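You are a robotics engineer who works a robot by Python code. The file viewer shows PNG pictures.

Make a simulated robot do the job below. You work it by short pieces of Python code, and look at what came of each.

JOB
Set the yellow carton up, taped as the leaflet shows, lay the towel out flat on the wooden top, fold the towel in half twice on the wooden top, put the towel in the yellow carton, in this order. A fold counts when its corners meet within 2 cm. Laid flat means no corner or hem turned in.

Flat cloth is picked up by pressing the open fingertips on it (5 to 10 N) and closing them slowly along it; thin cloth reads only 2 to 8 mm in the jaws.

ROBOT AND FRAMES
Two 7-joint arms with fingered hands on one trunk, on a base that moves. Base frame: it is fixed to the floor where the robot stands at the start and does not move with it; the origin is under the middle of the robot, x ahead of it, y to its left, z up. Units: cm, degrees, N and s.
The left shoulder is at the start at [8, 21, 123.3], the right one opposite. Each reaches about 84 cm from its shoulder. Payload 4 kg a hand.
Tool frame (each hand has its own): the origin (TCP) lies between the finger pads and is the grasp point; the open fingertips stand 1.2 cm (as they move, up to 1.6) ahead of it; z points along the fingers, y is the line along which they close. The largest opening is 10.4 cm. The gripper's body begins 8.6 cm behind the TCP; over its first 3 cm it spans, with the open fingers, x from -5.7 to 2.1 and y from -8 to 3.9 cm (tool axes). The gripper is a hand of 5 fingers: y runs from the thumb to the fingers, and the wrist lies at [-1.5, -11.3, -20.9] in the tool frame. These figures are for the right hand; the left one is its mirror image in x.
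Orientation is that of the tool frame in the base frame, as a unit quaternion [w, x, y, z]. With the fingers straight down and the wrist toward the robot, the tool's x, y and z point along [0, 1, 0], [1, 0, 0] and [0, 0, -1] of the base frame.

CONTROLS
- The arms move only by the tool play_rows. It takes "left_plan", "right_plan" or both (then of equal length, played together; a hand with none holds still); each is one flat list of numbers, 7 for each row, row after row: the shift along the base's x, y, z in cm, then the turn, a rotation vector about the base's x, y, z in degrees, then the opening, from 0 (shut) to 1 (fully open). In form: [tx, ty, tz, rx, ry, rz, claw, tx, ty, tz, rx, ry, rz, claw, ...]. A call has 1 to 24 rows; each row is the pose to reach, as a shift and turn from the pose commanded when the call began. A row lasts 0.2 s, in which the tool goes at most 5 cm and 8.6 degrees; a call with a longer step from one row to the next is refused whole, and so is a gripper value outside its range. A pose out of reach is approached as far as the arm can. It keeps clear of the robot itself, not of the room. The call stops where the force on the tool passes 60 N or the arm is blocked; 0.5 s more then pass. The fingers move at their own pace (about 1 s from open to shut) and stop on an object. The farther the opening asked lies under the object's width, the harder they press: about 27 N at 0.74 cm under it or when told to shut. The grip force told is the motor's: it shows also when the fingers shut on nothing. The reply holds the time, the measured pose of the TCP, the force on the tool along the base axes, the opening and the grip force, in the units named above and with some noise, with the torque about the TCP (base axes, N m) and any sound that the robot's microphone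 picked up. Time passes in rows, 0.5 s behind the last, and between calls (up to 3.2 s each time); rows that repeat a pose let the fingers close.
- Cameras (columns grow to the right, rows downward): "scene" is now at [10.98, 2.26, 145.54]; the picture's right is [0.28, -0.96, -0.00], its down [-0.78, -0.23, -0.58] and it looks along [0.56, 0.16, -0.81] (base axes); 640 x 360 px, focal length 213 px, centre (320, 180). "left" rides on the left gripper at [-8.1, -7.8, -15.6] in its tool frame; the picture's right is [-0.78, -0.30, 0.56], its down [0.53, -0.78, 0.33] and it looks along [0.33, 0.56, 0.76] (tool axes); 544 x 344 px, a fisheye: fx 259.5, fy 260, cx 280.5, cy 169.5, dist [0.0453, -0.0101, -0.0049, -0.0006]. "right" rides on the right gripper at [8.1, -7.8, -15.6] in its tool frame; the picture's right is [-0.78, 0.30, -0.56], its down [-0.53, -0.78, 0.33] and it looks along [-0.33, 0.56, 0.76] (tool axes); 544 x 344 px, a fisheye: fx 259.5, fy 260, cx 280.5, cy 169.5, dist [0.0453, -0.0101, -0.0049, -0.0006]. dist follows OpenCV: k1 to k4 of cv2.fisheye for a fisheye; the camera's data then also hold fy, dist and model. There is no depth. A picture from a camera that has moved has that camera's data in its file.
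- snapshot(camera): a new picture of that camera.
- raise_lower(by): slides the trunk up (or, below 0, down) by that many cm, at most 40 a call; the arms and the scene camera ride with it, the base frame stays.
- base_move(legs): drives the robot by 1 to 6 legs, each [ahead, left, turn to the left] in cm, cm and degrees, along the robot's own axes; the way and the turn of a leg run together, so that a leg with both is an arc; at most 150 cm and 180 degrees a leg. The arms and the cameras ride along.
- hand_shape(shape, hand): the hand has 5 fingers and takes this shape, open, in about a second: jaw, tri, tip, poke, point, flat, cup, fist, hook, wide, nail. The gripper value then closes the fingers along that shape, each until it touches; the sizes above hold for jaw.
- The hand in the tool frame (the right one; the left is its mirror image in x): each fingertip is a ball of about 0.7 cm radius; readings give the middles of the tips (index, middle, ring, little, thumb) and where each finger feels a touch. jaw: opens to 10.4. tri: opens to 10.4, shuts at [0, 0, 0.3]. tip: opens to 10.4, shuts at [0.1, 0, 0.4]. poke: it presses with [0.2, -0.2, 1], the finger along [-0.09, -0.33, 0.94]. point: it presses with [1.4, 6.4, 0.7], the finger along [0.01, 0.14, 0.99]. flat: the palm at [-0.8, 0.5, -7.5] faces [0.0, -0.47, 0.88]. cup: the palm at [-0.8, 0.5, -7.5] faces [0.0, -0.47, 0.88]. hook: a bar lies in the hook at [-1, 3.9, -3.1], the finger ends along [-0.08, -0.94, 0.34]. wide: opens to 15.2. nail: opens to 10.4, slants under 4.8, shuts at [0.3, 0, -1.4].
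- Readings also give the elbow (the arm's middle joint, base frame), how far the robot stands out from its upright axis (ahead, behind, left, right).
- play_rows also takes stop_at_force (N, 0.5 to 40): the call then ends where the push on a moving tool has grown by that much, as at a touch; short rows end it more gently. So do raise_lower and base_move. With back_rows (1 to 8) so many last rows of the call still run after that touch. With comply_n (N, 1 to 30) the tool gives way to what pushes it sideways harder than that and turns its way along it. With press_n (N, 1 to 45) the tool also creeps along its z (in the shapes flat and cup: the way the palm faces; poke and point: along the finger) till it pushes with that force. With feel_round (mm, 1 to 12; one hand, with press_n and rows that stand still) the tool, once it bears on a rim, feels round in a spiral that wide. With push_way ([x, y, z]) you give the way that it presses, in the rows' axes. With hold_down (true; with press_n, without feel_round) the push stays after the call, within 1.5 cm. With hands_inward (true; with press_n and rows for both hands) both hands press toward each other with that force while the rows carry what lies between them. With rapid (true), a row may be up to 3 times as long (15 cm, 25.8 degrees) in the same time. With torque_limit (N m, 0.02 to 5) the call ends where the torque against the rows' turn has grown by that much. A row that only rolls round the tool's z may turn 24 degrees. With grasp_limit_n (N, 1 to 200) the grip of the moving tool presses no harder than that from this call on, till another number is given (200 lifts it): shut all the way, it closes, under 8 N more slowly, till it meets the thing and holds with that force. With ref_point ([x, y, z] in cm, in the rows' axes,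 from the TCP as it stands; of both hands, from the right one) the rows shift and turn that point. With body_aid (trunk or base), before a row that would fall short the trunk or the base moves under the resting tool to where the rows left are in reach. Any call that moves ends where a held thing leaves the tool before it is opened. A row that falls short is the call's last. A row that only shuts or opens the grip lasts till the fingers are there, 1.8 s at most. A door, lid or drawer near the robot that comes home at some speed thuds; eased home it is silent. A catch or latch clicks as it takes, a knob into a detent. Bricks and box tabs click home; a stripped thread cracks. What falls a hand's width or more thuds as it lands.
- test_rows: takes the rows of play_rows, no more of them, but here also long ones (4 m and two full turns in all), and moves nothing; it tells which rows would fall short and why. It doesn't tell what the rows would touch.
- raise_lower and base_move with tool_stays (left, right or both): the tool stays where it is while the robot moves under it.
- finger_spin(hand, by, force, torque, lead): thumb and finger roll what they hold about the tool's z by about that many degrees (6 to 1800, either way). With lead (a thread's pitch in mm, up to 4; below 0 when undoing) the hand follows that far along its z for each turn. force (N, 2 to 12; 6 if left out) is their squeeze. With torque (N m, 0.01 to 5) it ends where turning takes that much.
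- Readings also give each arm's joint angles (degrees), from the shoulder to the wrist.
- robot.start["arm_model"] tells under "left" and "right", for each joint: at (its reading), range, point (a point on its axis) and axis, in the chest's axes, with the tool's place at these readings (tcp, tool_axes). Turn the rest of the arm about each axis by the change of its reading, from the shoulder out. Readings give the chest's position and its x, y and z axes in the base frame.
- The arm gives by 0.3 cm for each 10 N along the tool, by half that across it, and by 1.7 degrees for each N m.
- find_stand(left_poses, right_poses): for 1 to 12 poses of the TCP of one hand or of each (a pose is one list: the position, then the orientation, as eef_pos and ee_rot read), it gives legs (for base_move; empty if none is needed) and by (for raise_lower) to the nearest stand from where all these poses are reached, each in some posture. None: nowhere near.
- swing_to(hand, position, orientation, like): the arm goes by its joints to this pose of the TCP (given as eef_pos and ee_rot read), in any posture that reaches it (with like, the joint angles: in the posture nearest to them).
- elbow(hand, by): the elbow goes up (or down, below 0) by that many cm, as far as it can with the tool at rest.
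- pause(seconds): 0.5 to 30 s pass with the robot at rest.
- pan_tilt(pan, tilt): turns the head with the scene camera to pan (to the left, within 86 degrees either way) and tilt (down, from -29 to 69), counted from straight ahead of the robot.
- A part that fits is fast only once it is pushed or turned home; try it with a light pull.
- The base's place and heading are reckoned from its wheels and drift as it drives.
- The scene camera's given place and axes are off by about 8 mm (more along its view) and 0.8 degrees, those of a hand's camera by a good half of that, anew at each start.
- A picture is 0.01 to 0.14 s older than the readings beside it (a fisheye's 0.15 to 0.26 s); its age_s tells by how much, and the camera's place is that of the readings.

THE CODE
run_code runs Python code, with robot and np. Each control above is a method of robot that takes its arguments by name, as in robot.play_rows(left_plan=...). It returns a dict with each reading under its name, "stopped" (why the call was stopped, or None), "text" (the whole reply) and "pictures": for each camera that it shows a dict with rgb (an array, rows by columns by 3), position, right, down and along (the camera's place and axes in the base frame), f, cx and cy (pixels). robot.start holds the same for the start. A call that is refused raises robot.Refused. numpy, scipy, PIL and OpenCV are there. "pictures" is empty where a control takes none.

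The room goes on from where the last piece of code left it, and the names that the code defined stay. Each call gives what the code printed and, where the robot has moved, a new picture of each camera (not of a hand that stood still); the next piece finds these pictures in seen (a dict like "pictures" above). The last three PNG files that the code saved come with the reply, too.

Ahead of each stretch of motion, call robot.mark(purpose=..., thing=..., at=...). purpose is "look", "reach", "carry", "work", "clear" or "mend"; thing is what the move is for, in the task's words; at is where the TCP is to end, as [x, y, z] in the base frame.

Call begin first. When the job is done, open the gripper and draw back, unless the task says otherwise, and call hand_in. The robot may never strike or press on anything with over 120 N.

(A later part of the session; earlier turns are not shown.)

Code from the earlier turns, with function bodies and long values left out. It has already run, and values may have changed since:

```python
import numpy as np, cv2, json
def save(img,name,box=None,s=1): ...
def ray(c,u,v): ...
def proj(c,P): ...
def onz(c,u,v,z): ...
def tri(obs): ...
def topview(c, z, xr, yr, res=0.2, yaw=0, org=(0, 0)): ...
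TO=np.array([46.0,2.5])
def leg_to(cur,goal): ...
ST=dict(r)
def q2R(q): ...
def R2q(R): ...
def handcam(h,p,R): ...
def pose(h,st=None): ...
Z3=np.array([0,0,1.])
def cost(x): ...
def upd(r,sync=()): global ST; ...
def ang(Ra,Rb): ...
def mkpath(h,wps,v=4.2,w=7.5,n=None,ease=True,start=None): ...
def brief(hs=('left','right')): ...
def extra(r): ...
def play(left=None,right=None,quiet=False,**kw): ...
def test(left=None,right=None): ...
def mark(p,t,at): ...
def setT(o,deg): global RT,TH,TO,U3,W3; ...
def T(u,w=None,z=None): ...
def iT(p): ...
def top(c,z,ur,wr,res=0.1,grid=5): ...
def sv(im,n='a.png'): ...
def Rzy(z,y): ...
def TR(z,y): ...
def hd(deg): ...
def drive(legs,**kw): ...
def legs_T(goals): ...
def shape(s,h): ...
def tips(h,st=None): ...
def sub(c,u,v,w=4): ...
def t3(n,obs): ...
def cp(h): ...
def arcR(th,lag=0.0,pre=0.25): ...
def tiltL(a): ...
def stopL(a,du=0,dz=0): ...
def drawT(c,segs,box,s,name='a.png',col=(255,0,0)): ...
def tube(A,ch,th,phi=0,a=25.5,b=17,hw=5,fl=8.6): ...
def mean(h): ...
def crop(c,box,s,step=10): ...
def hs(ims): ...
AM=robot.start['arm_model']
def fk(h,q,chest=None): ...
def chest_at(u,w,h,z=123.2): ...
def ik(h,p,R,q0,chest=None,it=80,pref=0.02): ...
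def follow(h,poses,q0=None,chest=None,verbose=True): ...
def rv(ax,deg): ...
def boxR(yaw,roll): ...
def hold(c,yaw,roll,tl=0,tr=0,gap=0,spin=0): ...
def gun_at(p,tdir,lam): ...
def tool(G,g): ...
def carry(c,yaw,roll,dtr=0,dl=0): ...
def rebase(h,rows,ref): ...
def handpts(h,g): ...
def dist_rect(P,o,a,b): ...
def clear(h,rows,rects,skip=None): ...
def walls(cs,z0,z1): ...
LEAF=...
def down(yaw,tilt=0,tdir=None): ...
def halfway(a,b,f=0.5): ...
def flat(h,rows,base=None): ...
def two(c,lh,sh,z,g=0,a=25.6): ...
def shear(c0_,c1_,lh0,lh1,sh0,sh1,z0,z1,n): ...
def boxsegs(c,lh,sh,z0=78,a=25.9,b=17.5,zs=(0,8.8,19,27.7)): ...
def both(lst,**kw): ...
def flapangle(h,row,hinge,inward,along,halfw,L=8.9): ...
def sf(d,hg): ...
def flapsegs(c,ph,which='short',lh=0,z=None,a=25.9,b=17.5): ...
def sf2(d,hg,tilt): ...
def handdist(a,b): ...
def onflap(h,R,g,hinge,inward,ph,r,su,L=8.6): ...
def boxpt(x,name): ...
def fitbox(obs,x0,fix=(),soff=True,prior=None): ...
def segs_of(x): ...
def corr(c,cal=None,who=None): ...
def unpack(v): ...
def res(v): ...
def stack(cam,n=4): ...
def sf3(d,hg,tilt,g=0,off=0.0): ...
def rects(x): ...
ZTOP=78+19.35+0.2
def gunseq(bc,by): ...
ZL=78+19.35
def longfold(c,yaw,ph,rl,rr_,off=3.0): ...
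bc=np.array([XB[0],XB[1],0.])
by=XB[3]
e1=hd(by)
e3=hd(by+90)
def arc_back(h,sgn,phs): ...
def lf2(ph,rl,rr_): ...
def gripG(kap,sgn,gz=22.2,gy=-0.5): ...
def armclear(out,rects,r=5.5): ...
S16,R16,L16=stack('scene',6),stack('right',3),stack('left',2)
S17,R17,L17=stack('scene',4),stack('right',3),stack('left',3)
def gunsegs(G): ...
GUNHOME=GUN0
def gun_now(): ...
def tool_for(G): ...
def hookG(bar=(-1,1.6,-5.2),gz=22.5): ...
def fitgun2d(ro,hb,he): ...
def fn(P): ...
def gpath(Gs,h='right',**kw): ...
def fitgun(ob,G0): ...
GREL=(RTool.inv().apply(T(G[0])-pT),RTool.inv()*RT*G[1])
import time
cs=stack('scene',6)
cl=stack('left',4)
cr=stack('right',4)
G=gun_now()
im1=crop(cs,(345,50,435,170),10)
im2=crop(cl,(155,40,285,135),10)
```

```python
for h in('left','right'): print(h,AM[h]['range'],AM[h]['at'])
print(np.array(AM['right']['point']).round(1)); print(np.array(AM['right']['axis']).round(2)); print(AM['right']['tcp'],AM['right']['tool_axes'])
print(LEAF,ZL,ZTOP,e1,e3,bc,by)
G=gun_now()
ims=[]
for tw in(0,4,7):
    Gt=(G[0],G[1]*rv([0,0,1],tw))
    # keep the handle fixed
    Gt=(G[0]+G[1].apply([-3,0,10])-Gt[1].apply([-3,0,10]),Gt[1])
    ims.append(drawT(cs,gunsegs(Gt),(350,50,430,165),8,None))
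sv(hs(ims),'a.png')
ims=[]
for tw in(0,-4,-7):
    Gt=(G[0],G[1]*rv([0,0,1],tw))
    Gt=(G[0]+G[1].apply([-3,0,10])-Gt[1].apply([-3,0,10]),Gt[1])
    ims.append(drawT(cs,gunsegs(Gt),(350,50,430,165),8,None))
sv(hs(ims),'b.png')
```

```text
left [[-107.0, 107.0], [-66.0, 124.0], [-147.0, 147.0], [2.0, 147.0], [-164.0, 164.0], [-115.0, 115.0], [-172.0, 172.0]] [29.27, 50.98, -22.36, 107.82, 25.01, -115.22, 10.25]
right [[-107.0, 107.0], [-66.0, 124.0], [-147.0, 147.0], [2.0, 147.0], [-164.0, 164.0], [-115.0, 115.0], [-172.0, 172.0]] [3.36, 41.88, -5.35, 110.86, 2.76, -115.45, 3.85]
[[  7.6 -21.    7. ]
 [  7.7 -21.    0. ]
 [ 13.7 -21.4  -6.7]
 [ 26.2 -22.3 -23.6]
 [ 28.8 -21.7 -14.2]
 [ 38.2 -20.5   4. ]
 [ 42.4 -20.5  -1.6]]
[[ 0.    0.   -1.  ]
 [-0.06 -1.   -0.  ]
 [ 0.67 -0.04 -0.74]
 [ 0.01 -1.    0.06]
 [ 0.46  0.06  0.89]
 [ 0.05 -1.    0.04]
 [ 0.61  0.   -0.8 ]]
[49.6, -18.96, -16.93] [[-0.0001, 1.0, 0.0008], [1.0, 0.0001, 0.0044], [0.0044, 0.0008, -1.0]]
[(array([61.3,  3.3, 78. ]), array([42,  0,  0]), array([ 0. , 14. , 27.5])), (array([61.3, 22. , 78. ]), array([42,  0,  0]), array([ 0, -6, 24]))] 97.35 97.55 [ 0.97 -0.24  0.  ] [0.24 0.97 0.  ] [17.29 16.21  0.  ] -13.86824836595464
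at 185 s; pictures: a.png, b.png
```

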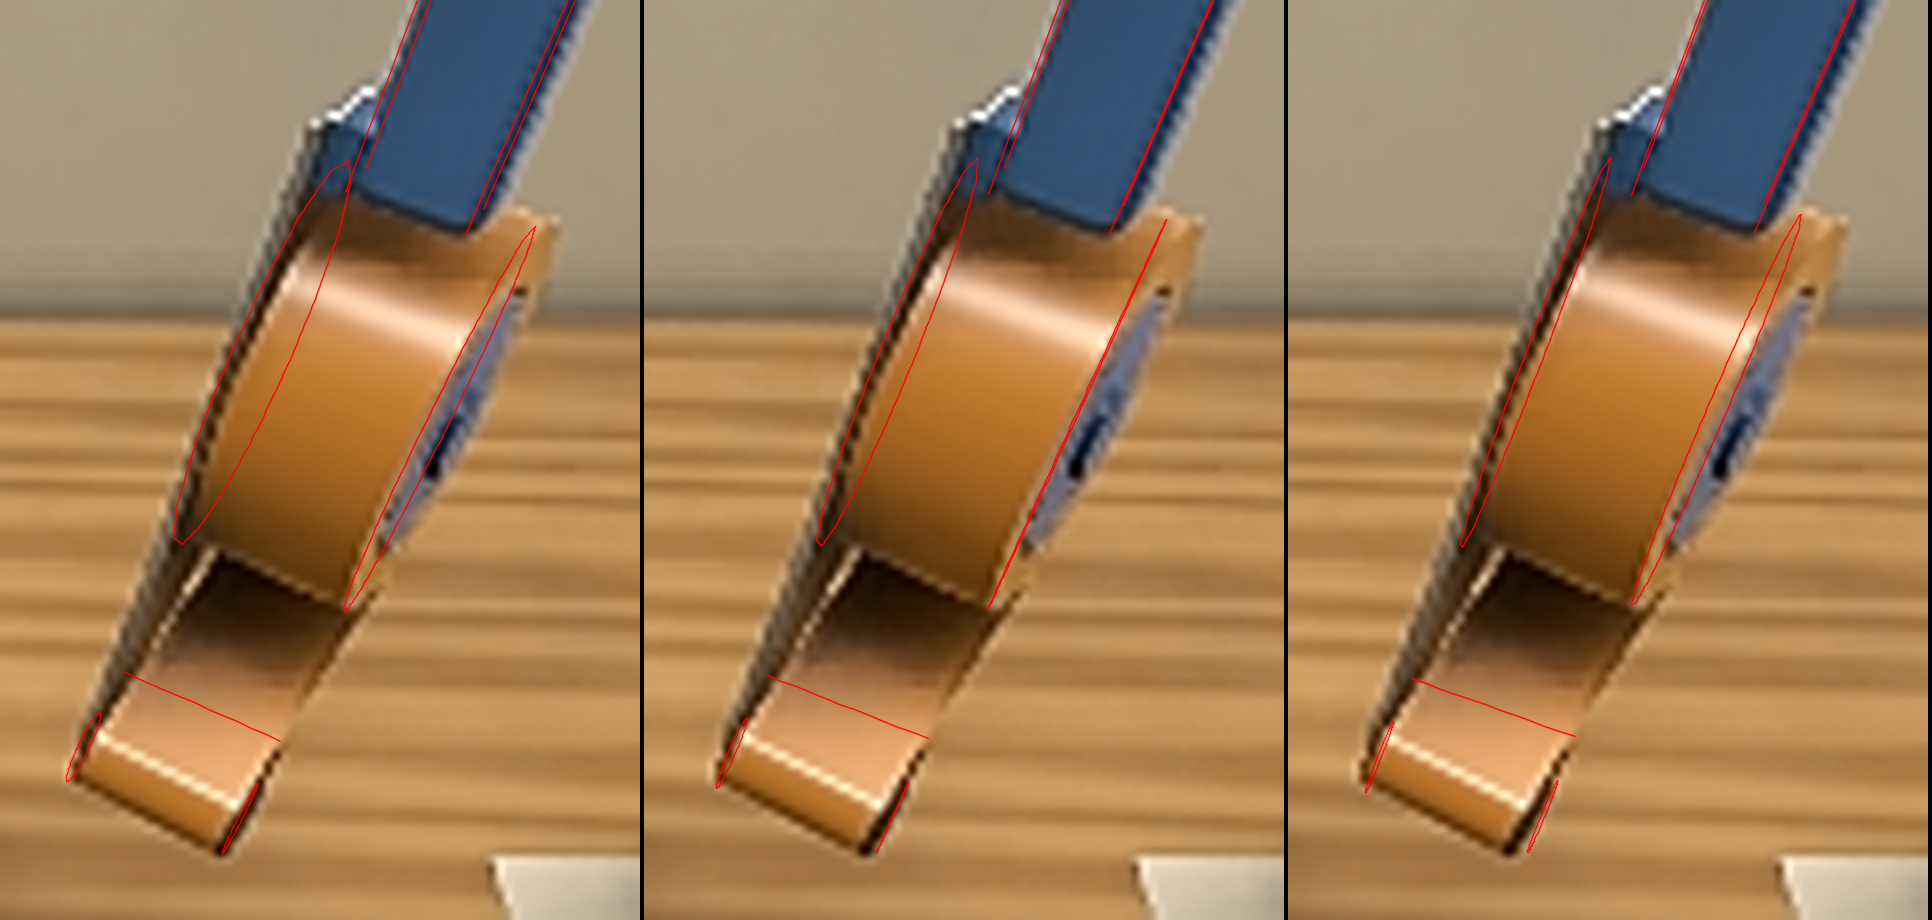

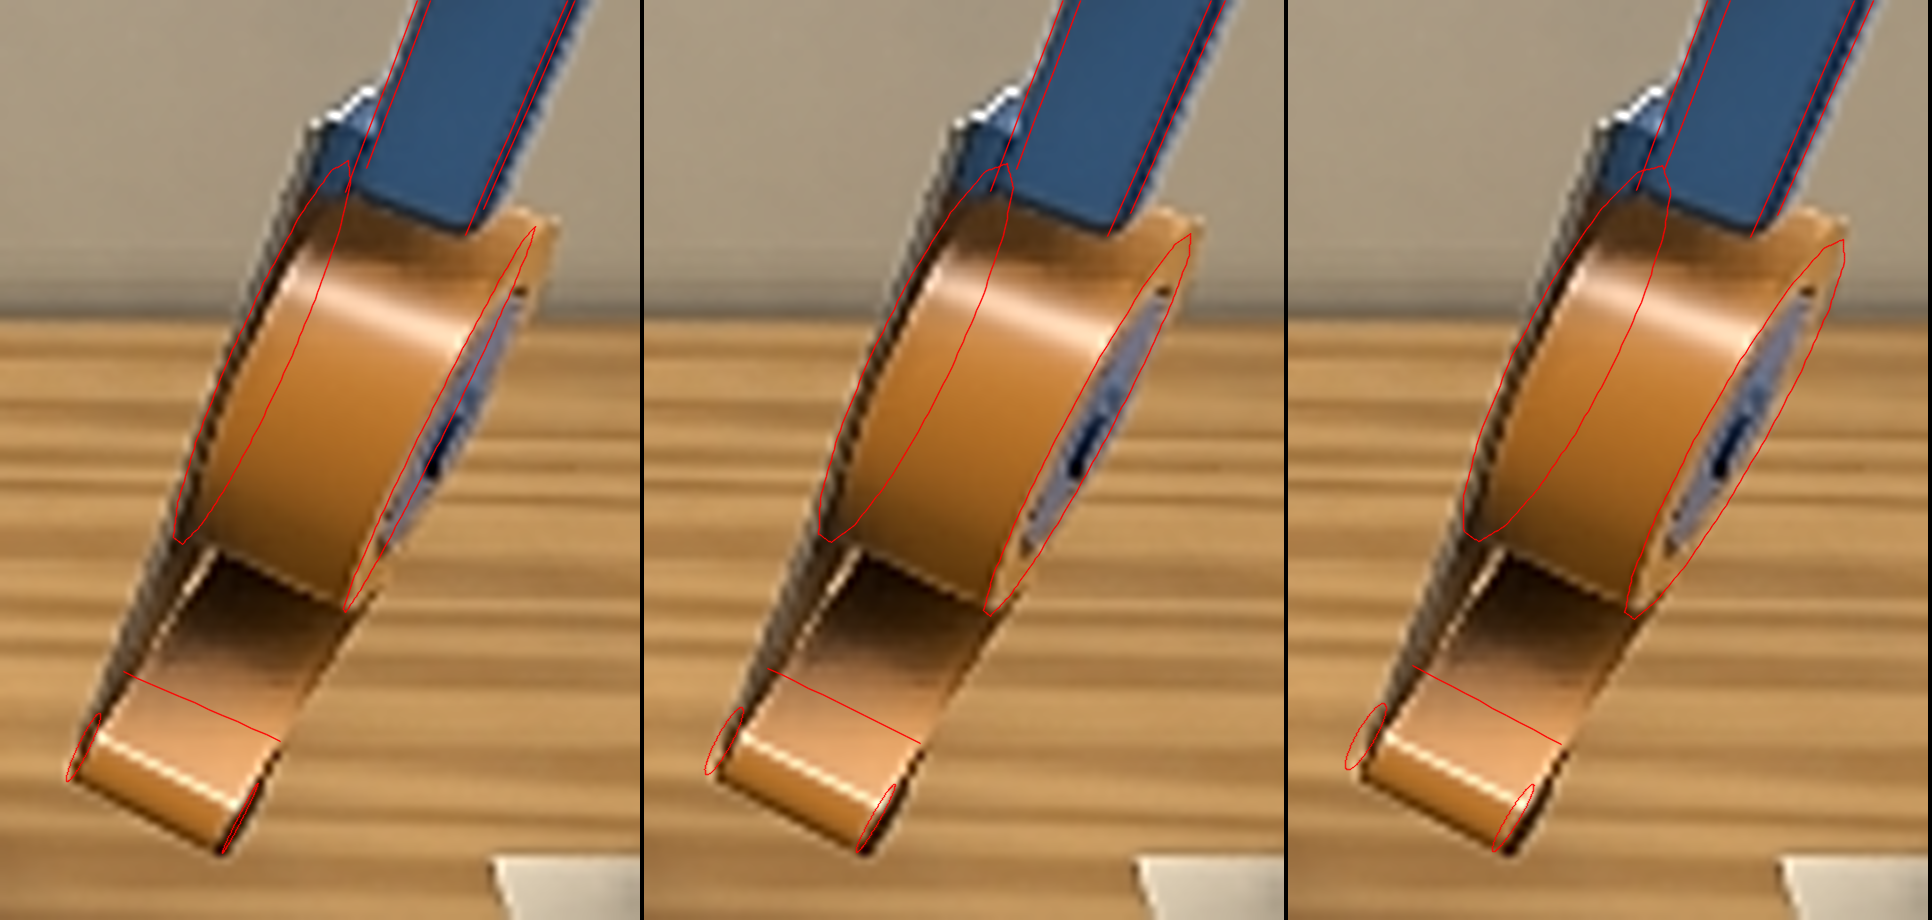

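```python
def setgun(G):
    global GREL
    p,R=pose('right'); GREL=(R.inv().apply(T(G[0])-p),R.inv()*RT*G[1])
G=gun_now(); setgun((G[0],G[1]*rv([0,0,1],-6)))
def gunpts():
    P=[(0,y,0,1.2) for y in(-1.6,0,1.6)]+[(-6.26+2.7*np.cos(a),0,10+2.7*np.sin(a),3.0) for a in np.linspace(0,2*np.pi,8,endpoint=False)]+[(-3.9,0,z,1.7) for z in(17,20,23,26,29)]+[(-1.5,-1.8,3,1.2),(-1.5,1.5,3,1.2)]
    return np.array(P,float)
def body(h,q,g,chest,gun=False):
    p,R,pt,_=fk(h,q,chest)
    hp=handpts(h,g); 
    if gun: hp=hp[-4:]; hp=np.vstack([hp,[[-1.5,2,-4,4.5],[3.9,5.3,-4.3,1.5]]])
    P=[np.c_[p+R.apply(hp[:,:3]),hp[:,3]]]
    P.append([[*(pt[1]+(pt[3]-pt[1])*f),6.5] for f in np.linspace(0.2,1,5)]+[[*(pt[3]+(pt[5]-pt[3])*f),5.5] for f in np.linspace(0.2,1,5)])
    if gun:
        gp=gunpts(); P.append(np.c_[p+R.apply(GREL[0]+GREL[1].apply(gp[:,:3])),gp[:,3]])
    return np.vstack(P)
def bdist(A,B): return (np.linalg.norm(A[:,None,:3]-B[None,:,:3],axis=2)-A[:,3][:,None]-B[:,3][None]).min()
def trunkd(h,q,chest):
    p,R,pt,_=fk(h,q,chest); P=np.array([pt[3]+(pt[5]-pt[3])*f for f in np.linspace(0,1,5)]+[p+R.apply([8.1*(1 if h=='right' else -1),-7.8,-15.6]),p])
    L=(P-chest[0])@chest[1]; d=np.linalg.norm(np.maximum(np.abs(L[:,:2]-[2,0])-[8,10],0),axis=1); return (d-6-3).min()
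def marg(h,q):
    lim=np.array(AM[h]['range']); return np.minimum(q-lim[:,0],lim[:,1]-q).min()
def gseq(bc,by):
    e1=hd(by); t=-e1; c=np.array([bc[0],bc[1],0.]); E=13.15+1.15
    return [gun_at(c+(E+3)*e1+Z3*(ZTOP-5.5),t,-5),gun_at(c+E*e1+Z3*(ZTOP-5.5),t,-5),gun_at(c+13*e1+Z3*(ZTOP+1.2),t,-5),gun_at(c+2*e1+Z3*(ZTOP+1.2),t,0),gun_at(c-13*e1+Z3*(ZTOP+1.2),t,30),gun_at(c-E*e1+Z3*ZTOP,t,45),gun_at(c-E*e1+Z3*(ZTOP-5.5),t,55)]
GS=gseq(bc,by); RP=[tool_for(g) for g in GS]
c0=np.array([bc[0],bc[1],0.])
def holdA(yaw=0,tilt=0,s=-7,lean=0):
    R=down(by-90+yaw,tilt,by+180)
    return T(c0+s*e1+Z3*98.7),R
def holdB(yaw=0,out=30,s=0,back=0):
    R=RT*rv(e1,-out)*RT.inv()*down(by-90+yaw,back,by+180)
    return T(c0+s*e1+6.5*e3+Z3*98.5),R
print('B z axis in T',RT.inv().apply(holdB()[1].apply([0,0,1])))
res=[]
import itertools
t0=time.time()
for u,w,h in itertools.product((-30,-34),(-14,-6,2,10),(-55,-65,-75,-85,-95)):
    ch=chest_at(u,w,h,123.5)
    o=follow('right',RP[:4],chest=ch,verbose=False); er=max(max(x[1],x[2]/3) for x in o)
    if er>0.5: continue
    ol=follow('left',[holdA(0,10)],chest=ch,verbose=False)
    d=min(bdist(body('right',x[0],0,ch,True),body('left',ol[0][0],1,ch)) for x in o)
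    print((u,w,h),'R marg',round(min(marg('right',x[0]) for x in o)),'q4',round(o[0][0][3]),'L err %.1f %.1f'%ol[0][1:3],'marg',round(marg('left',ol[0][0])),'d %.1f'%d,'trunk %.0f'%trunkd('left',ol[0][0],ch),'leaf',min(armclear(o,LEAF)),ol[0][0].round(0))
print(time.time()-t0)
```

```text
B z axis in T [-0.12 -0.49 -0.87]
(-30, -14, -55) R marg 32 q4 34 L err 0.0 0.0 marg 20 d 4.9 trunk 23 leaf 30.8 [  15.   76.  -72.   53.  107.  -95. -104.]
(-30, -14, -65) R marg 5 q4 7 L err 0.0 0.0 marg 20 d 4.9 trunk 26 leaf 30.8 [ 33.  73. -73.  66. 106. -95. -99.]
(-30, -6, -55) R marg 44 q4 46 L err 0.0 0.0 marg 27 d 4.9 trunk 23 leaf 30.7 [ 12.  75. -73.  63. 106. -88. -92.]
(-30, -6, -65) R marg 28 q4 30 L err 0.0 0.0 marg 27 d 4.9 trunk 25 leaf 30.8 [ 28.  72. -74.  75. 104. -88. -87.]
(-30, -6, -75) R marg 0 q4 2 L err 0.0 0.0 marg 26 d 4.9 trunk 24 leaf 31.2 [ 44.  68. -74.  85. 102. -89. -83.]
(-30, 2, -55) R marg 39 q4 51 L err 0.0 0.0 marg 33 d 4.9 trunk 21 leaf 30.7 [  5.  74. -74.  68. 104. -82. -83.]
(-30, 2, -65) R marg 37 q4 39 L err 0.0 0.0 marg 34 d 4.9 trunk 21 leaf 30.8 [ 20.  71. -75.  80. 102. -81. -77.]
(-30, 2, -75) R marg 16 q4 18 L err 0.0 0.0 marg 34 d 4.9 trunk 19 leaf 30.8 [ 36.  68. -76.  90. 100. -81. -72.]
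(-30, 10, -55) R marg 31 q4 51 L err 0.0 0.0 marg 39 d 4.9 trunk 18 leaf 30.7 [ -4.  74. -75.  69. 102. -76. -74.]
(-30, 10, -65) R marg 33 q4 41 L err 0.0 0.0 marg 40 d 4.9 trunk 18 leaf 30.7 [ 10.  72. -77.  80.  99. -75. -68.]
(-30, 10, -75) R marg 23 q4 25 L err 0.0 0.0 marg 40 d 4.9 trunk 17 leaf 30.8 [ 25.  70. -78.  90.  96. -75. -62.]
(-34, -14, -55) R marg 0 q4 2 L err 0.0 0.0 marg 19 d 4.9 trunk 22 leaf 30.8 [   6.   79.  -71.   38.  107.  -96. -110.]
(-34, -6, -55) R marg 24 q4 26 L err 0.0 0.0 marg 25 d 4.9 trunk 21 leaf 30.8 [  4.  77. -72.  49. 106. -90. -98.]
(-34, -6, -65) R marg 0 q4 2 L err 0.0 0.0 marg 26 d 4.9 trunk 24 leaf 31.4 [ 21.  74. -72.  63. 105. -89. -92.]
(-34, 2, -55) R marg 31 q4 33 L err 0.0 0.0 marg 31 d 4.9 trunk 20 leaf 30.8 [ -2.  76. -73.  55. 105. -84. -88.]
(-34, 2, -65) R marg 10 q4 12 L err 0.0 0.0 marg 33 d 4.9 trunk 23 leaf 30.8 [ 14.  73. -74.  68. 103. -82. -82.]
(-34, 10, -55) R marg 27 q4 34 L err 0.0 0.0 marg 37 d 4.9 trunk 19 leaf 30.8 [-11.  76. -73.  56. 103. -78. -80.]
(-34, 10, -65) R marg 16 q4 18 L err 0.0 0.0 marg 39 d 4.9 trunk 21 leaf 30.8 [  5.  74. -74.  69. 101. -76. -73.]
9.377713918685913
at 185 s; pictures: none, as the robot has not moved
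```

```python
ch1=chest_at(-30,2,-70,123.5)
o1=follow('right',RP[:4],chest=ch1); l1=follow('left',[holdA(0,10)],chest=ch1)
t0=time.time()
for u,w,h in itertools.product((-30,-38,-46),(-6,2,10,18),(-70,-85,-100)):
    ch=chest_at(u,w,h,123.5)
    o=follow('right',RP[3:],q0=o1[3][0],chest=ch,verbose=False); er=max(max(x[1],x[2]/3) for x in o)
    if er>0.5: print((u,w,h),'R fails',round(er,1)); continue
    best=None
    for yaw,out,s in((0,25,3),(-30,25,3),(-30,35,6),(0,35,6),(-60,25,3)):
        ol=follow('left',[holdB(yaw,out,s)],q0=l1[0][0],chest=ch,verbose=False)
        if ol[0][1]>0.3: continue
        d=min(bdist(body('right',x[0],0,ch,True),body('left',ol[0][0],0,ch)) for x in o)
        if best is None or d>best[0]+0.3: best=(d,yaw,out,s,marg('left',ol[0][0]))
    print((u,w,h),'R marg',round(min(marg('right',x[0]) for x in o)),'trunk %.0f'%min(trunkd('right',x[0],ch) for x in o),o[-1][0].round(0),best and np.round(best,1))
print(time.time()-t0)
```

```text
r tcp [ 36.  17. 119.] err 0.0 0.0 way 0.0 [ 22.  80. -50.  30. 121. -76.  20.] elb [ 14. -18. 117.] wr [ 41.  -6. 124.]
r tcp [ 33.  18. 119.] err 0.0 0.0 way 0.0 [ 26.  76. -50.  44. 118. -72.  27.] elb [ 13. -20. 115.] wr [ 38.  -5. 124.]
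r tcp [ 32.  18. 126.] err 0.0 0.0 way 0.0 [ 26.  81. -48.  47. 116. -73.  36.] elb [ 14. -20. 118.] wr [ 36.  -5. 131.]
r tcp [ 19.  21. 126.] err 0.0 0.0 way 0.0 [ 34.  74. -53.  85. 104. -60.  58.] elb [ 12. -24. 114.] wr [ 23.  -2. 131.]
l tcp [10. 18. 99.] err 0.0 0.0 way 0.0 [ 28.  70. -76.  85. 101. -81. -74.] elb [-13.  46. 113.] wr [ 11.  29. 120.]
(-30, -6, -70) R marg 33 trunk -6 [-28.  78. -94. 104.  10. -82. 120.] None
(-30, -6, -85) R marg 35 trunk -4 [-37.  76. -91.  98.  10. -72. 114.] [-9.   0.  25.   3.   0.9]
(-30, -6, -100) R marg 32 trunk -7 [-46.  74. -89.  93.  11. -62. 107.] [-7.7  0.  25.   3.   3.9]
(-30, 2, -70) R marg 21 trunk -9 [ -23.   79. -100.  121.    8.  -93.  126.] None
(-30, 2, -85) R marg 28 trunk -9 [-28.  76. -96. 116.   7. -81. 117.] [-6.1  0.  25.   3.  12.5]
(-30, 2, -100) R marg 34 trunk -9 [-34.  72. -93. 112.   8. -69. 108.] [ -6.6 -60.   25.    3.    0. ]
(-30, 10, -70) R marg 5 trunk -9 [ -22.   83. -108.  136.    8. -105.  137.] [-1.7  0.  25.   3.  10. ]
(-30, 10, -85) R marg 11 trunk -9 [ -20.   76. -103.  132.    3.  -89.  122.] [-0.7  0.  25.   3.  21.3]
(-30, 10, -100) R marg 18 trunk -9 [-22.  69. -99. 128.   4. -74. 108.] [-4.5  0.  25.   3.  21.8]
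(-30, 18, -70) R fails 2.5
(-30, 18, -85) R fails 1.1
(-30, 18, -100) R marg 4 trunk -9 [  -2.   62. -108.  143.   -3.  -73.  101.] [ 1.3  0.  25.   3.  30.2]
(-38, -6, -70) R marg 39 trunk 1 [-13.  73. -91. 105.   9. -71. 110.] None
(-38, -6, -85) R marg 24 trunk -1 [-25.  72. -88.  97.  11. -61. 103.] None
(-38, -6, -100) R fails 1.6
(-38, 2, -70) R marg 22 trunk -2 [ -2.  72. -97. 122.   5. -78. 112.] None
(-38, 2, -85) R marg 32 trunk -2 [-12.  69. -92. 114.   8. -66. 103.] None
(-38, 2, -100) R marg 0 trunk -5 [-27.  49. -71. 107.  11. -60.  72.] [-8.8  0.  25.   3.   4.9]
(-38, 10, -70) R marg 7 trunk -6 [  10.   68. -105.  138.   -2.  -82.  111.] None
(-38, 10, -85) R marg 17 trunk -8 [  3.  64. -98. 130.   5. -68.  99.] None
(-38, 10, -100) R marg 17 trunk -8 [ -6.  60. -91. 122.  13. -57.  85.] [-2.   0.  25.   3.  16.1]
(-38, 18, -70) R fails 2.3
(-38, 18, -85) R marg 3 trunk -8 [  29.   54. -109.  144.    3.  -63.   85.] None
(-38, 18, -100) R marg 12 trunk -9 [ 18.  51. -97. 135.  19. -55.  69.] [ 1.5  0.  25.   3.  24.1]
(-46, -6, -70) R marg 11 trunk 9 [ -4.  54. -73. 102.   8. -61.  80.] None
(-46, -6, -85) R fails 2.3
(-46, -6, -100) R fails 5.0
(-46, 2, -70) R marg 28 trunk 5 [ 14.  63. -90. 119.  10. -62.  93.] None
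(-46, 2, -85) R fails 1.1
(-46, 2, -100) R fails 3.8
(-46, 10, -70) R marg 14 trunk 2 [ 34.  54. -97. 133.  10. -61.  82.] None
(-46, 10, -85) R marg 0 trunk 0 [ 12.  35. -74. 123.  20. -61.  51.] None
(-46, 10, -100) R fails 3.0
(-46, 18, -70) R marg 2 trunk -1 [  71.   42. -110.  145.   22.  -55.   55.] None
(-46, 18, -85) R marg 0 trunk -0 [ 39.  16. -79. 134.  32. -68.  25.] None
(-46, 18, -100) R fails 2.7
33.31964325904846
at 185 s; pictures: none, as the robot has not moved
```

```python
t0=time.time(); out=[]
for u,w,h,z in itertools.product((-44,-50),(0,8,16),(-62,-75,-88),(123.5,131)):
    ch=chest_at(u,w,h,z)
    o=follow('right',RP[3:],q0=o1[3][0],chest=ch,verbose=False); er=max(max(x[1],x[2]/3) for x in o)
    if er>0.5: print((u,w,h,z),'R fails',[round(x[1],1) for x in o]); continue
    best=None
    for yaw,ou,s,bk in((0,20,-7,15),(0,20,-7,30),(30,20,-7,15),(30,25,-7,0),(50,25,-7,10),(-25,20,-7,25)):
        ol=follow('left',[holdB(yaw,ou,s,bk)],q0=l1[0][0],chest=ch,verbose=False)
        if ol[0][1]>0.3: continue
        d=min(bdist(body('right',x[0],0,ch,True),body('left',ol[0][0],0,ch)) for x in o)
        if best is None or d>best[0]+0.3: best=(d,yaw,ou,s,bk,marg('left',ol[0][0]))
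    print((u,w,h,z),'R marg',round(min(marg('right',x[0]) for x in o)),'trunk %.0f'%min(trunkd('right',x[0],ch) for x in o),o[0][0].round(0),o[-1][0].round(0),best and np.round(best,1))
print(time.time()-t0)
```

```text
(-44, 0, -62, 123.5) R marg 25 trunk 5 [ 30.  80. -44.  50. 108. -71.  37.] [ 14.  66. -93. 122.   6. -70. 102.] [ 0.6 50.  25.  -7.  10.  28.6]
(-44, 0, -62, 131) R marg 25 trunk 5 [ 32.  71. -46.  52. 107. -68.  30.] [ 24.  39. -98. 116. -11. -59.  87.] [-0.8 50.  25.  -7.  10.  15.2]
(-44, 0, -75, 123.5) R marg 27 trunk 3 [  8.  87. -44.  29. 112. -72.  26.] [  2.  66. -89. 113.  10. -62.  97.] [ 3.6 50.  25.  -7.  10.  45.5]
(-44, 0, -75, 131) R marg 30 trunk 3 [  9.  79. -45.  32. 112. -69.  21.] [  6.  45. -91. 107.  -4. -53.  86.] [ 1.4 50.  25.  -7.  10.  41.2]
(-44, 0, -88, 123.5) R fails [np.float64(0.9), np.float64(0.0), np.float64(0.0), np.float64(0.0)]
(-44, 0, -88, 131) R fails [np.float64(0.7), np.float64(0.0), np.float64(0.0), np.float64(0.0)]
(-44, 8, -62, 123.5) R marg 10 trunk 1 [ 41.  78. -42.  56. 111. -78.  36.] [  32.   59. -101.  137.    1.  -71.   96.] [ 4.7 50.  25.  -7.  10.  40.3]
(-44, 8, -62, 131) R marg 11 trunk 1 [ 42.  69. -45.  58. 110. -75.  29.] [  59.   33. -123.  129.  -14.  -53.   76.] [ 4.  50.  25.  -7.  10.  30.3]
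(-44, 8, -75, 123.5) R marg 19 trunk 0 [ 19.  84. -44.  38. 113. -78.  28.] [ 19.  60. -94. 128.   9. -63.  90.] [ 4.7 50.  25.  -7.  10.  54.2]
(-44, 8, -75, 131) R marg 21 trunk 0 [ 21.  76. -46.  41. 113. -74.  22.] [  34.   35. -106.  122.   -4.  -50.   72.] [ 4.7 50.  25.  -7.  10.  51. ]
(-44, 8, -88, 123.5) R marg 0 trunk -2 [ -8.  96. -22.   2.  94. -83.  11.] [  2.  39. -74. 120.  16. -61.  59.] [ 4.7 50.  25.  -7.  10.  53.2]
(-44, 8, -88, 131) R marg 6 trunk -2 [ -7.  87. -23.   8.  95. -81.   7.] [  9.  14. -73. 114.  12. -50.  35.] [ 4.7 50.  25.  -7.  10.  55.7]
(-44, 16, -62, 123.5) R fails [np.float64(0.0), np.float64(0.0), np.float64(0.3), np.float64(1.2)]
(-44, 16, -62, 131) R marg 0 trunk -3 [ 51.  68. -43.  58. 112. -84.  26.] [  72.   57. -143.  139.  -29.  -47.  100.] [ 4.7 50.  25.  -7.  10.  36.3]
(-44, 16, -75, 123.5) R marg 6 trunk -2 [ 28.  83. -43.  42. 116. -84.  27.] [  47.   49. -104.  141.   12.  -58.   73.] [ 4.4 30.  25.  -7.   0.  35.9]
(-44, 16, -75, 131) R marg 9 trunk -2 [ 30.  74. -44.  44. 114. -82.  20.] [  74.   36. -132.  133.    4.  -41.   56.] [ 4.7 50.  25.  -7.  10.  55.6]
(-44, 16, -88, 123.5) R marg 11 trunk -2 [  2.  92. -24.  13.  97. -90.  14.] [ 29.  27. -83. 132.  25. -63.  41.] [ 4.4 30.  25.  -7.   0.  41.8]
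(-44, 16, -88, 131) R marg 16 trunk -2 [  5.  84. -44.  18. 116. -85.   9.] [  51.   31. -114.  125.   18.  -42.   44.] [ 4.4 30.  25.  -7.   0.  44. ]
(-50, 0, -62, 123.5) R marg 18 trunk 10 [ 21.  90. -40.  20. 110. -78.  21.] [ 24.  60. -88. 118.  12. -59.  86.] None
(-50, 0, -62, 131) R marg 22 trunk 8 [ 23.  81. -40.  24. 110. -75.  16.] [ 32.  36. -91. 112.   0. -49.  71.] None
(-50, 0, -75, 123.5) R fails [np.float64(1.2), np.float64(0.0), np.float64(0.0), np.float64(0.0)]
(-50, 0, -75, 131) R fails [np.float64(1.0), np.float64(0.0), np.float64(0.0), np.float64(0.0)]
(-50, 0, -88, 123.5) R fails [np.float64(3.4), np.float64(0.0), np.float64(0.0), np.float64(0.0)]
(-50, 0, -88, 131) R fails [np.float64(3.2), np.float64(0.0), np.float64(0.0), np.float64(0.0)]
(-50, 8, -62, 123.5) R marg 15 trunk 6 [ 32.  87. -39.  29. 111. -84.  22.] [ 46.  50. -94. 132.  15. -59.  73.] [-0.8 50.  25.  -7.  10.   0. ]
(-50, 8, -62, 131) R marg 19 trunk 5 [ 33.  78. -41.  32. 111. -81.  17.] [  69.   28. -113.  125.    8.  -46.   52.] None
(-50, 8, -75, 123.5) R fails [np.float64(0.6), np.float64(0.0), np.float64(0.0), np.float64(0.0)]
(-50, 8, -75, 131) R marg 0 trunk 1 [  7.  89. -21.   2.  93. -83.   4.] [ 27.   7. -68. 116.  20. -52.  20.] [ 3.3 50.  25.  -7.  10.  25.3]
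(-50, 8, -88, 123.5) R fails [np.float64(2.5), np.float64(0.0), np.float64(0.0), np.float64(0.0)]
(-50, 8, -88, 131) R fails [np.float64(2.3), np.float64(0.0), np.float64(0.0), np.float64(0.0)]
(-50, 16, -62, 123.5) R marg 4 trunk 3 [ 40.  86. -39.  30. 113. -91.  20.] [  82.   37. -106.  143.   30.  -56.   44.] [ 3.4 50.  25.  -7.  10.  10.9]
(-50, 16, -62, 131) R marg 10 trunk 3 [ 42.  78. -41.  33. 113. -88.  15.] [  89.   49. -130.  134.    8.  -32.   62.] None
(-50, 16, -75, 123.5) R marg 0 trunk 4 [ 15.  96. -20.   2.  93. -92.   8.] [ 46.  16. -74. 133.  33. -69.  23.] [ 4.7 50.  25.  -7.  10.  41.6]
(-50, 16, -75, 131) R marg 0 trunk -4 [ 15.  89. -21.   2.  94. -91.   1.] [ 40. -17. -54. 126.  34. -67. -16.] [ 4.7 50.  25.  -7.  10.  31.8]
(-50, 16, -88, 123.5) R fails [np.float64(2.2), np.float64(0.0), np.float64(0.0), np.float64(0.0)]
(-50, 16, -88, 131) R fails [np.float64(2.0), np.float64(0.0), np.float64(0.0), np.float64(0.0)]
17.379642486572266
at 185 s; pictures: none, as the robot has not moved
```

```python
pics={}
for k,v in list(globals().items()):
    if isinstance(v,dict) and 'rgb' in v: pics[k]=v
for k,v in pics.items(): print(k,v.get('who'),iT(np.array(v['position'])).round(0),RT.inv().apply(v['along']).round(2))
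print(GUNHOME[0],GUNHOME[1].as_matrix().T.round(2))
import os; print([f for f in os.listdir('.') ])
```

```text
v None [ -9.  15. 124.] [ 0.49  0.43 -0.76]
S None [-37.  -5. 146.] [ 0.52  0.26 -0.81]
L None [ -9.  15. 124.] [ 0.49  0.43 -0.76]
S1 None [ 47. -51. 147.] [-0.02  0.71 -0.71]
L1 None [ 29. -21. 125.] [-0.35  0.54 -0.76]
R1 None [ 57. -21. 122.] [ 0.32  0.56 -0.76]
S2 None [ 47. -51. 147.] [-0.02  0.71 -0.71]
R2 None [ 90. -26. 103.] [ 0.44  0.8  -0.41]
L2 None [ 29. -21. 124.] [-0.35  0.54 -0.76]
S3 scene [ 27. -25. 145.] [ 0.01  0.56 -0.83]
L3 left [ 10.   7. 125.] [-0.33  0.56 -0.76]
R3 right [ 44.   4. 114.] [ 0.26  0.59 -0.76]
S4 scene [ 27. -25. 145.] [ 0.01  0.56 -0.83]
L4 left [  5.   2. 100.] [-0.1   0.55 -0.83]
R4 right [43. 11. 99.] [ 0.25  0.6  -0.76]
S5 None [ 27. -25. 145.] [ 0.01  0.56 -0.83]
S6 scene [ 27. -25. 145.] [ 0.01  0.56 -0.83]
R6 right [ 24.   7. 110.] [ 0.25  0.6  -0.76]
S5b scene [ 27. -25. 145.] [ 0.01  0.56 -0.83]
S7 scene [ 27. -25. 145.] [ 0.01  0.56 -0.83]
L7 left [-12.  25. 102.] [ 0.76 -0.34 -0.56]
R7 right [ 45.  25. 102.] [-0.72 -0.39 -0.58]
S8 scene [ 27. -25. 145.] [ 0.01  0.56 -0.83]
L8 left [ -3.   0. 125.] [ 0.57  0.3  -0.76]
R8 right [ 36.  10. 125.] [-0.54  0.36 -0.76]
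S9 None [ 27. -25. 145.] [ 0.01  0.56 -0.83]
S10 None [ 27. -25. 145.] [ 0.01  0.56 -0.83]
Ra right [ 43. -18.  93.] [ 0.4   0.35 -0.85]
La left [ -7. -15. 124.] [ 0.73  0.35 -0.59]
S11 scene [ 27. -25. 145.] [ 0.01  0.56 -0.83]
R11 right [ 34.  16. 115.] [-0.8   0.34 -0.49]
L11 left [  1.  -2. 114.] [ 0.8   0.33 -0.5 ]
S12 scene [ 27. -25. 146.] [ 0.01  0.56 -0.83]
R12 right [ 33.   7. 124.] [-0.57  0.4  -0.72]
L12 left [ -1.   6. 124.] [ 0.66  0.26 -0.71]
c right [ 33.   7. 124.] [-0.57  0.4  -0.72]
S13 scene [ 27. -25. 146.] [ 0.01  0.56 -0.83]
R13 right [ 32.   6. 123.] [-0.59  0.44 -0.67]
L13 left [ -1.  12. 123.] [ 0.71  0.21 -0.68]
S14 scene [ 27. -25. 146.] [ 0.01  0.57 -0.83]
R14 right [ 32.  13. 110.] [-0.81  0.31 -0.49]
L14 left [  3.   3. 110.] [ 0.77  0.4  -0.49]
S15 scene [ 27. -25. 146.] [ 0.01  0.56 -0.83]
R15 right [ 35.  19. 121.] [-0.81  0.31 -0.5 ]
L15 left [  1.  -6. 121.] [ 0.77  0.4  -0.5 ]
S4c scene [ 27. -25. 146.] [ 0.01  0.56 -0.83]
L3c left [ 10.   7. 124.] [-0.33  0.56 -0.76]
R3c right [ 44.   4. 113.] [ 0.26  0.59 -0.76]
R6c right [ 25.   7. 110.] [ 0.25  0.6  -0.76]
S16 scene [ 24. -13. 140.] [-0.    0.56 -0.83]
R16 right [ 43.  30. 115.] [-0.73  0.25 -0.64]
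L16 left [ -7.   7. 124.] [ 0.73  0.35 -0.59]
S17 scene [ 24. -13. 140.] [-0.    0.56 -0.83]
R17 right [ 55.  31. 100.] [-0.72  0.23 -0.66]
L17 left [ -7.   7. 124.] [ 0.73  0.35 -0.59]
R18 right [55. 31. 93.] [-0.72  0.23 -0.66]
R19 right [55. 31. 93.] [-0.72  0.24 -0.65]
L19 left [ -7.   7. 134.] [ 0.73  0.35 -0.59]
S19 scene [ 24. -13. 141.] [-0.    0.56 -0.83]
S20 scene [ 24. -35. 141.] [-0.    0.56 -0.83]
S21 scene [ 24. -35. 141.] [-0.    0.56 -0.83]
S22 scene [ 24. -35. 141.] [-0.    0.56 -0.83]
Sa scene [ 24. -35. 140.] [-0.    0.56 -0.83]
S23 scene [ 24. -35. 146.] [-0.    0.56 -0.83]
L23 left [ -8. -12. 133.] [ 0.68  0.33 -0.66]
cs scene [ 24. -35. 146.] [-0.    0.56 -0.83]
cl left [ -8. -12. 133.] [ 0.68  0.33 -0.66]
cr right [ 49.   4. 146.] [-0.82  0.23 -0.52]
[37.48 59.72 80.9 ] [[ 0.91  0.42  0.  ]
 [ 0.    0.    1.  ]
 [ 0.42 -0.91  0.  ]]
['now.json', '.link', '.new', 'a.png', 't4.png', '.mark', 'c.png', 't3.png', '.shown', 't2.png', 'printed.txt', 't5.png', 'pics', 't1.png', 'b.png', 'gun.png']
at 185 s; pictures: none, as the robot has not moved
```

```python
def gunview(c,G,y,xr=(-14,4),zr=(-4,18),res=0.03):
    xs=np.arange(xr[0],xr[1],res); zs=np.arange(zr[1],zr[0],-res); X,Zz=np.meshgrid(xs,zs)
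    P=np.stack([X,np.full_like(X,y),Zz],-1).reshape(-1,3); P=G[0]+G[1].apply(P); P=TO+RT.apply(P)
    uv=np.nan_to_num(proj(c,P.reshape(*X.shape,3)),nan=-10).astype(np.float32)
    im=cv2.remap(c['rgb'],uv[...,0],uv[...,1],cv2.INTER_CUBIC)
    for x in range(xr[0],xr[1]+1,2):
        for z in range(zr[0],zr[1]+1,2): cv2.drawMarker(im,(int((x-xr[0])/res),int((zr[1]-z)/res)),(255,0,255),cv2.MARKER_CROSS,9 if x==0 or z==0 else 4,1)
    return im
sv(hs([gunview(R17,GUNHOME,2.6),gunview(R16,GUNHOME,2.6),gunview(S17,GUNHOME,2.6)]),'a.png')
sv(hs([gunview(R17,GUNHOME,-2.7),gunview(R16,GUNHOME,-2.7),gunview(S17,GUNHOME,-2.7)]),'b.png')
sv(cv2.resize(R17['rgb'],None,fx=3,fy=3,interpolation=cv2.INTER_CUBIC),'c.png')
```

```text
at 185 s; pictures: a.png, b.png, c.png
```

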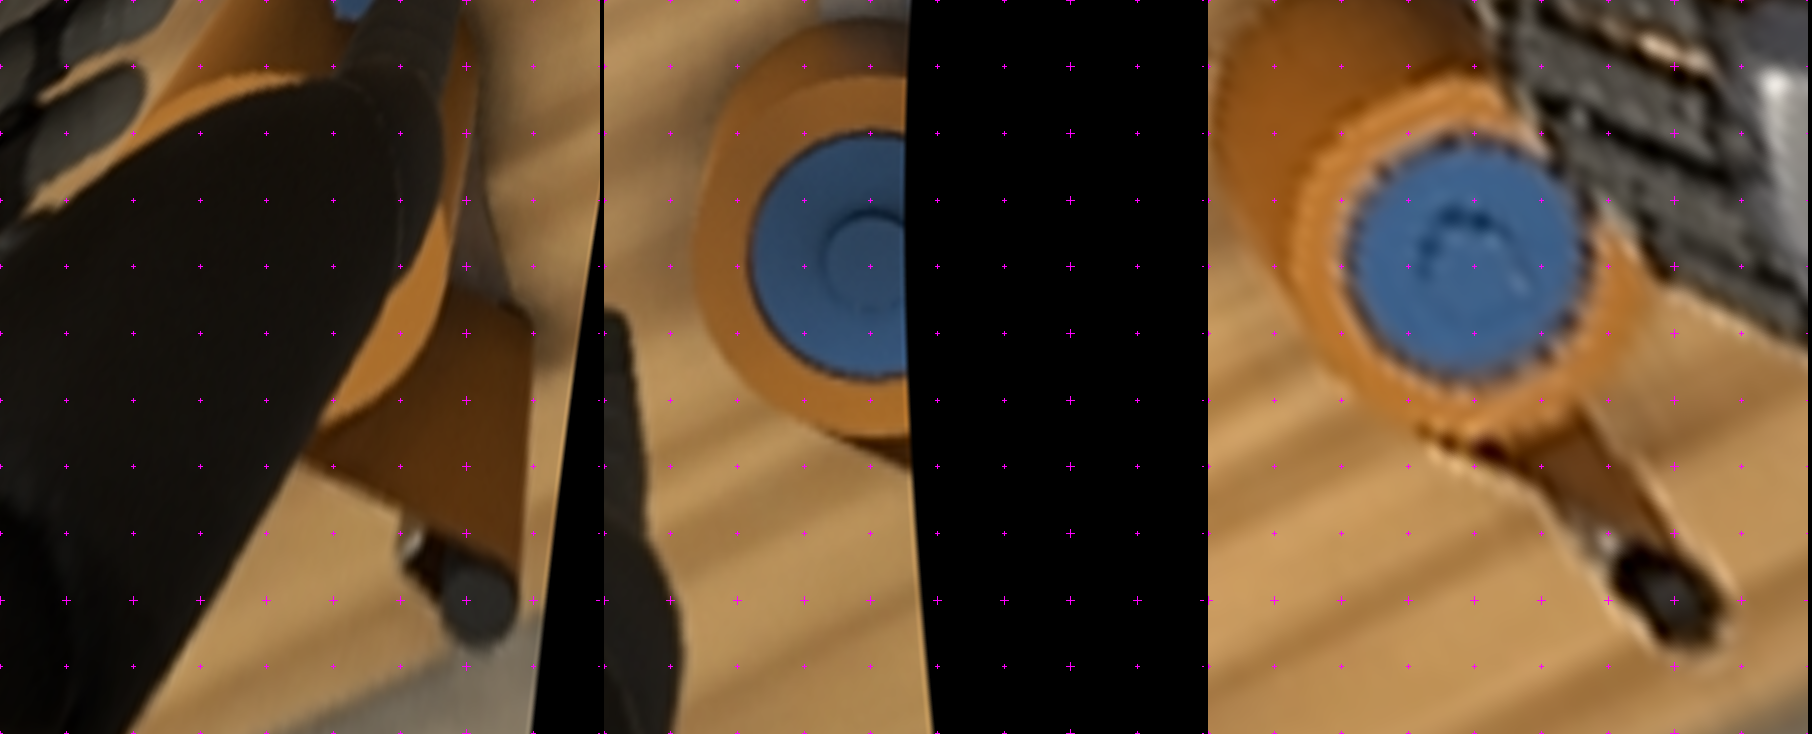

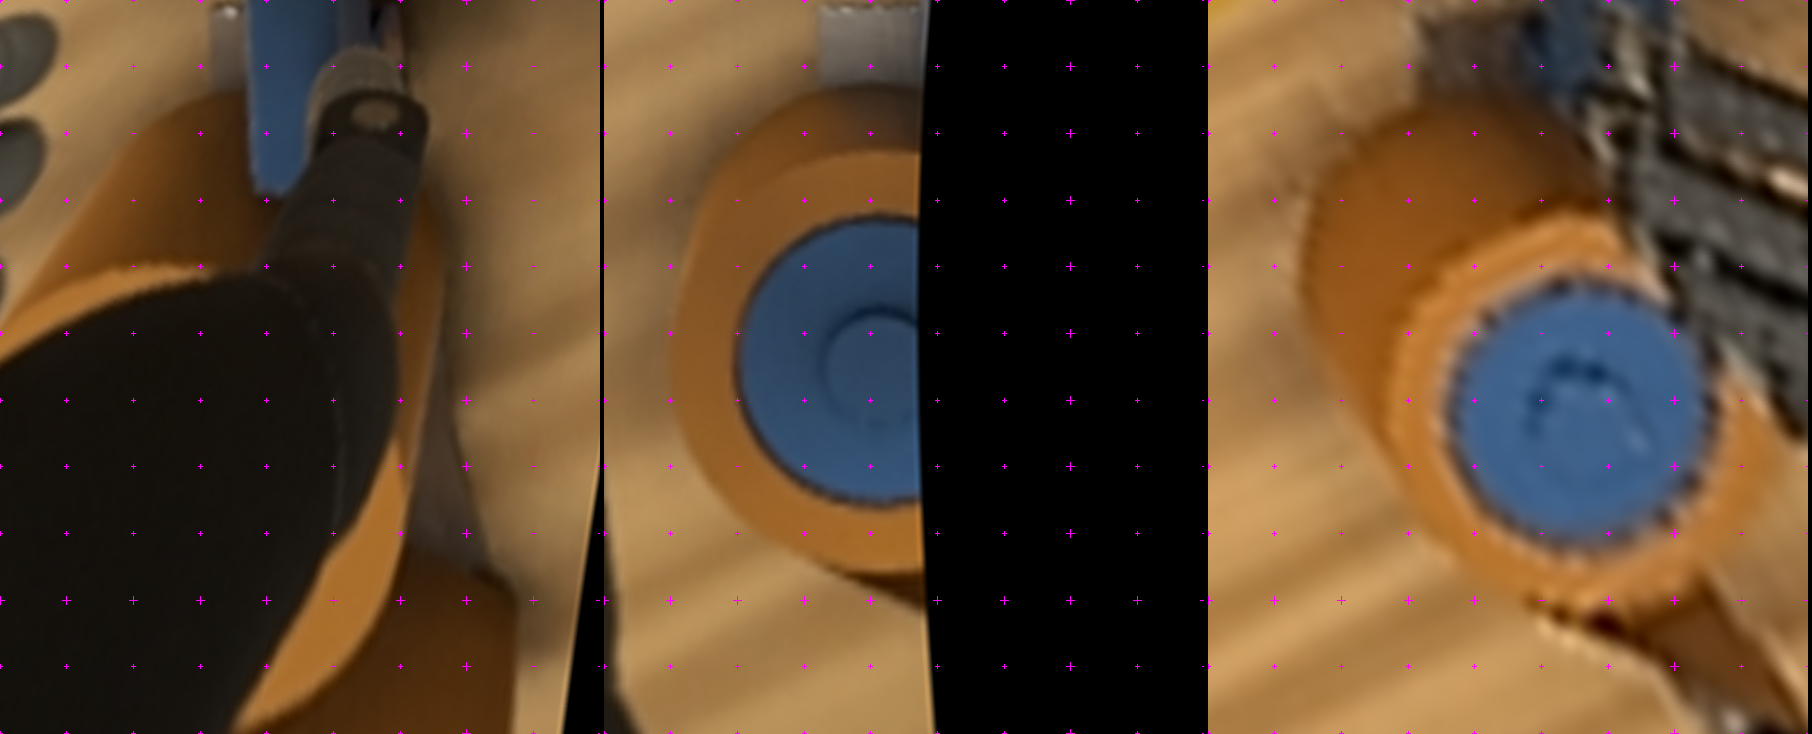

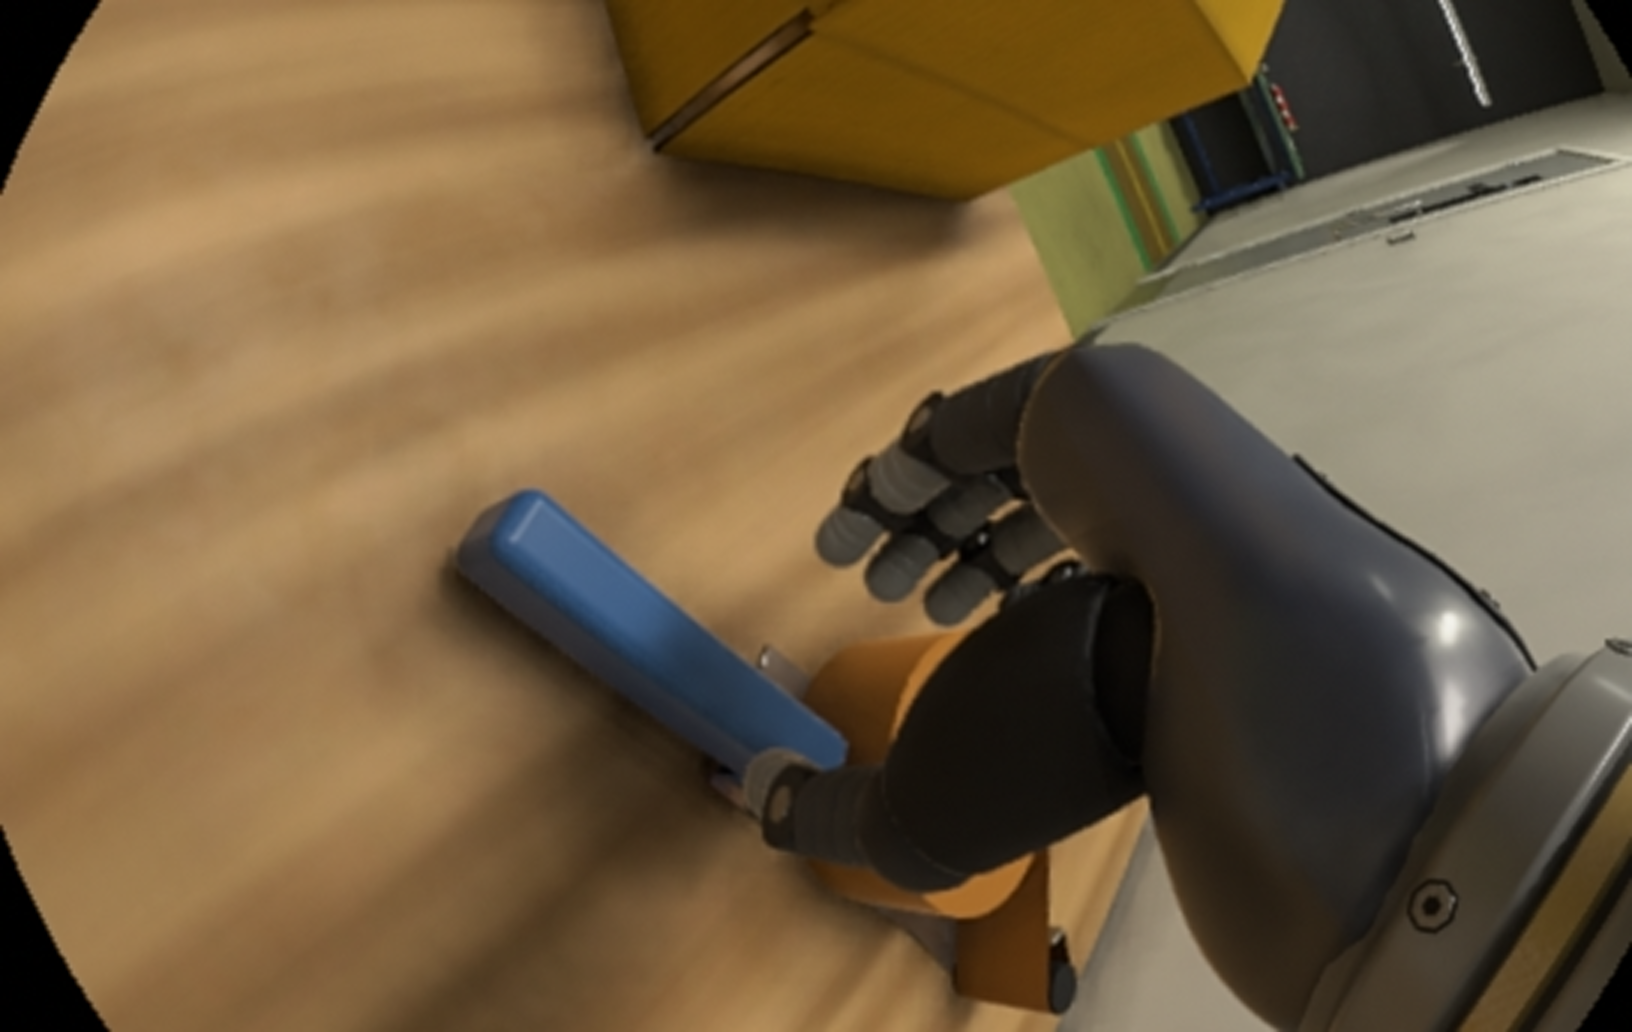

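```python
for uv in((740/2.5,772/2.5),(735/2.5,732/2.5),(660/2.5,408/2.5),(575/2.5,412/2.5),(480/2.5,640/2.5)):
    print(uv,iT(onz(cr,*uv,0)).round(0))
sv(top(cr,0,(-260,10),(-120,90),0.3,20),'a.png')
# arc clearance
def arcpts(a,b,n=20):
    a=np.array(a,float);b=np.array(b,float); th=np.radians(b[2]-a[2]); d=b[:2]-a[:2]
    if abs(th)<1e-6: return np.array([[*(a[:2]+d*f),a[2]] for f in np.linspace(0,1,n)])
    Rm=lambda t:np.array([[np.cos(t),-np.sin(t)],[np.sin(t),np.cos(t)]])
    c=np.linalg.solve(np.eye(2)-Rm(th),b[:2]-Rm(th)@a[:2])
    return np.array([[*(c+Rm(th*f)@(a[:2]-c)),a[2]+(b[2]-a[2])*f] for f in np.linspace(0,1,n)])
A=arcpts((23.7,-46,0),(-34,3,-62)); print(np.linalg.norm(A[:,:2]-[2,4],axis=1).round(0))
print(iT(onz(cs,722/2.5,628/2.5,0)))
```

```text
(296.0, 308.8) [-98. -51.   0.]
(294.0, 292.8) [-106.  -40.    0.]
(264.0, 163.2) [-221.   77.    0.]
(230.0, 164.8) [-325.   79.    0.]
(192.0, 256.0) [-356.  -78.    0.]
[55. 52. 50. 48. 46. 44. 42. 40. 38. 37. 36. 35. 34. 33. 33. 33. 33. 34. 35. 36.]
[1.96 7.25 0.  ]
at 185 s; pictures: a.png
```

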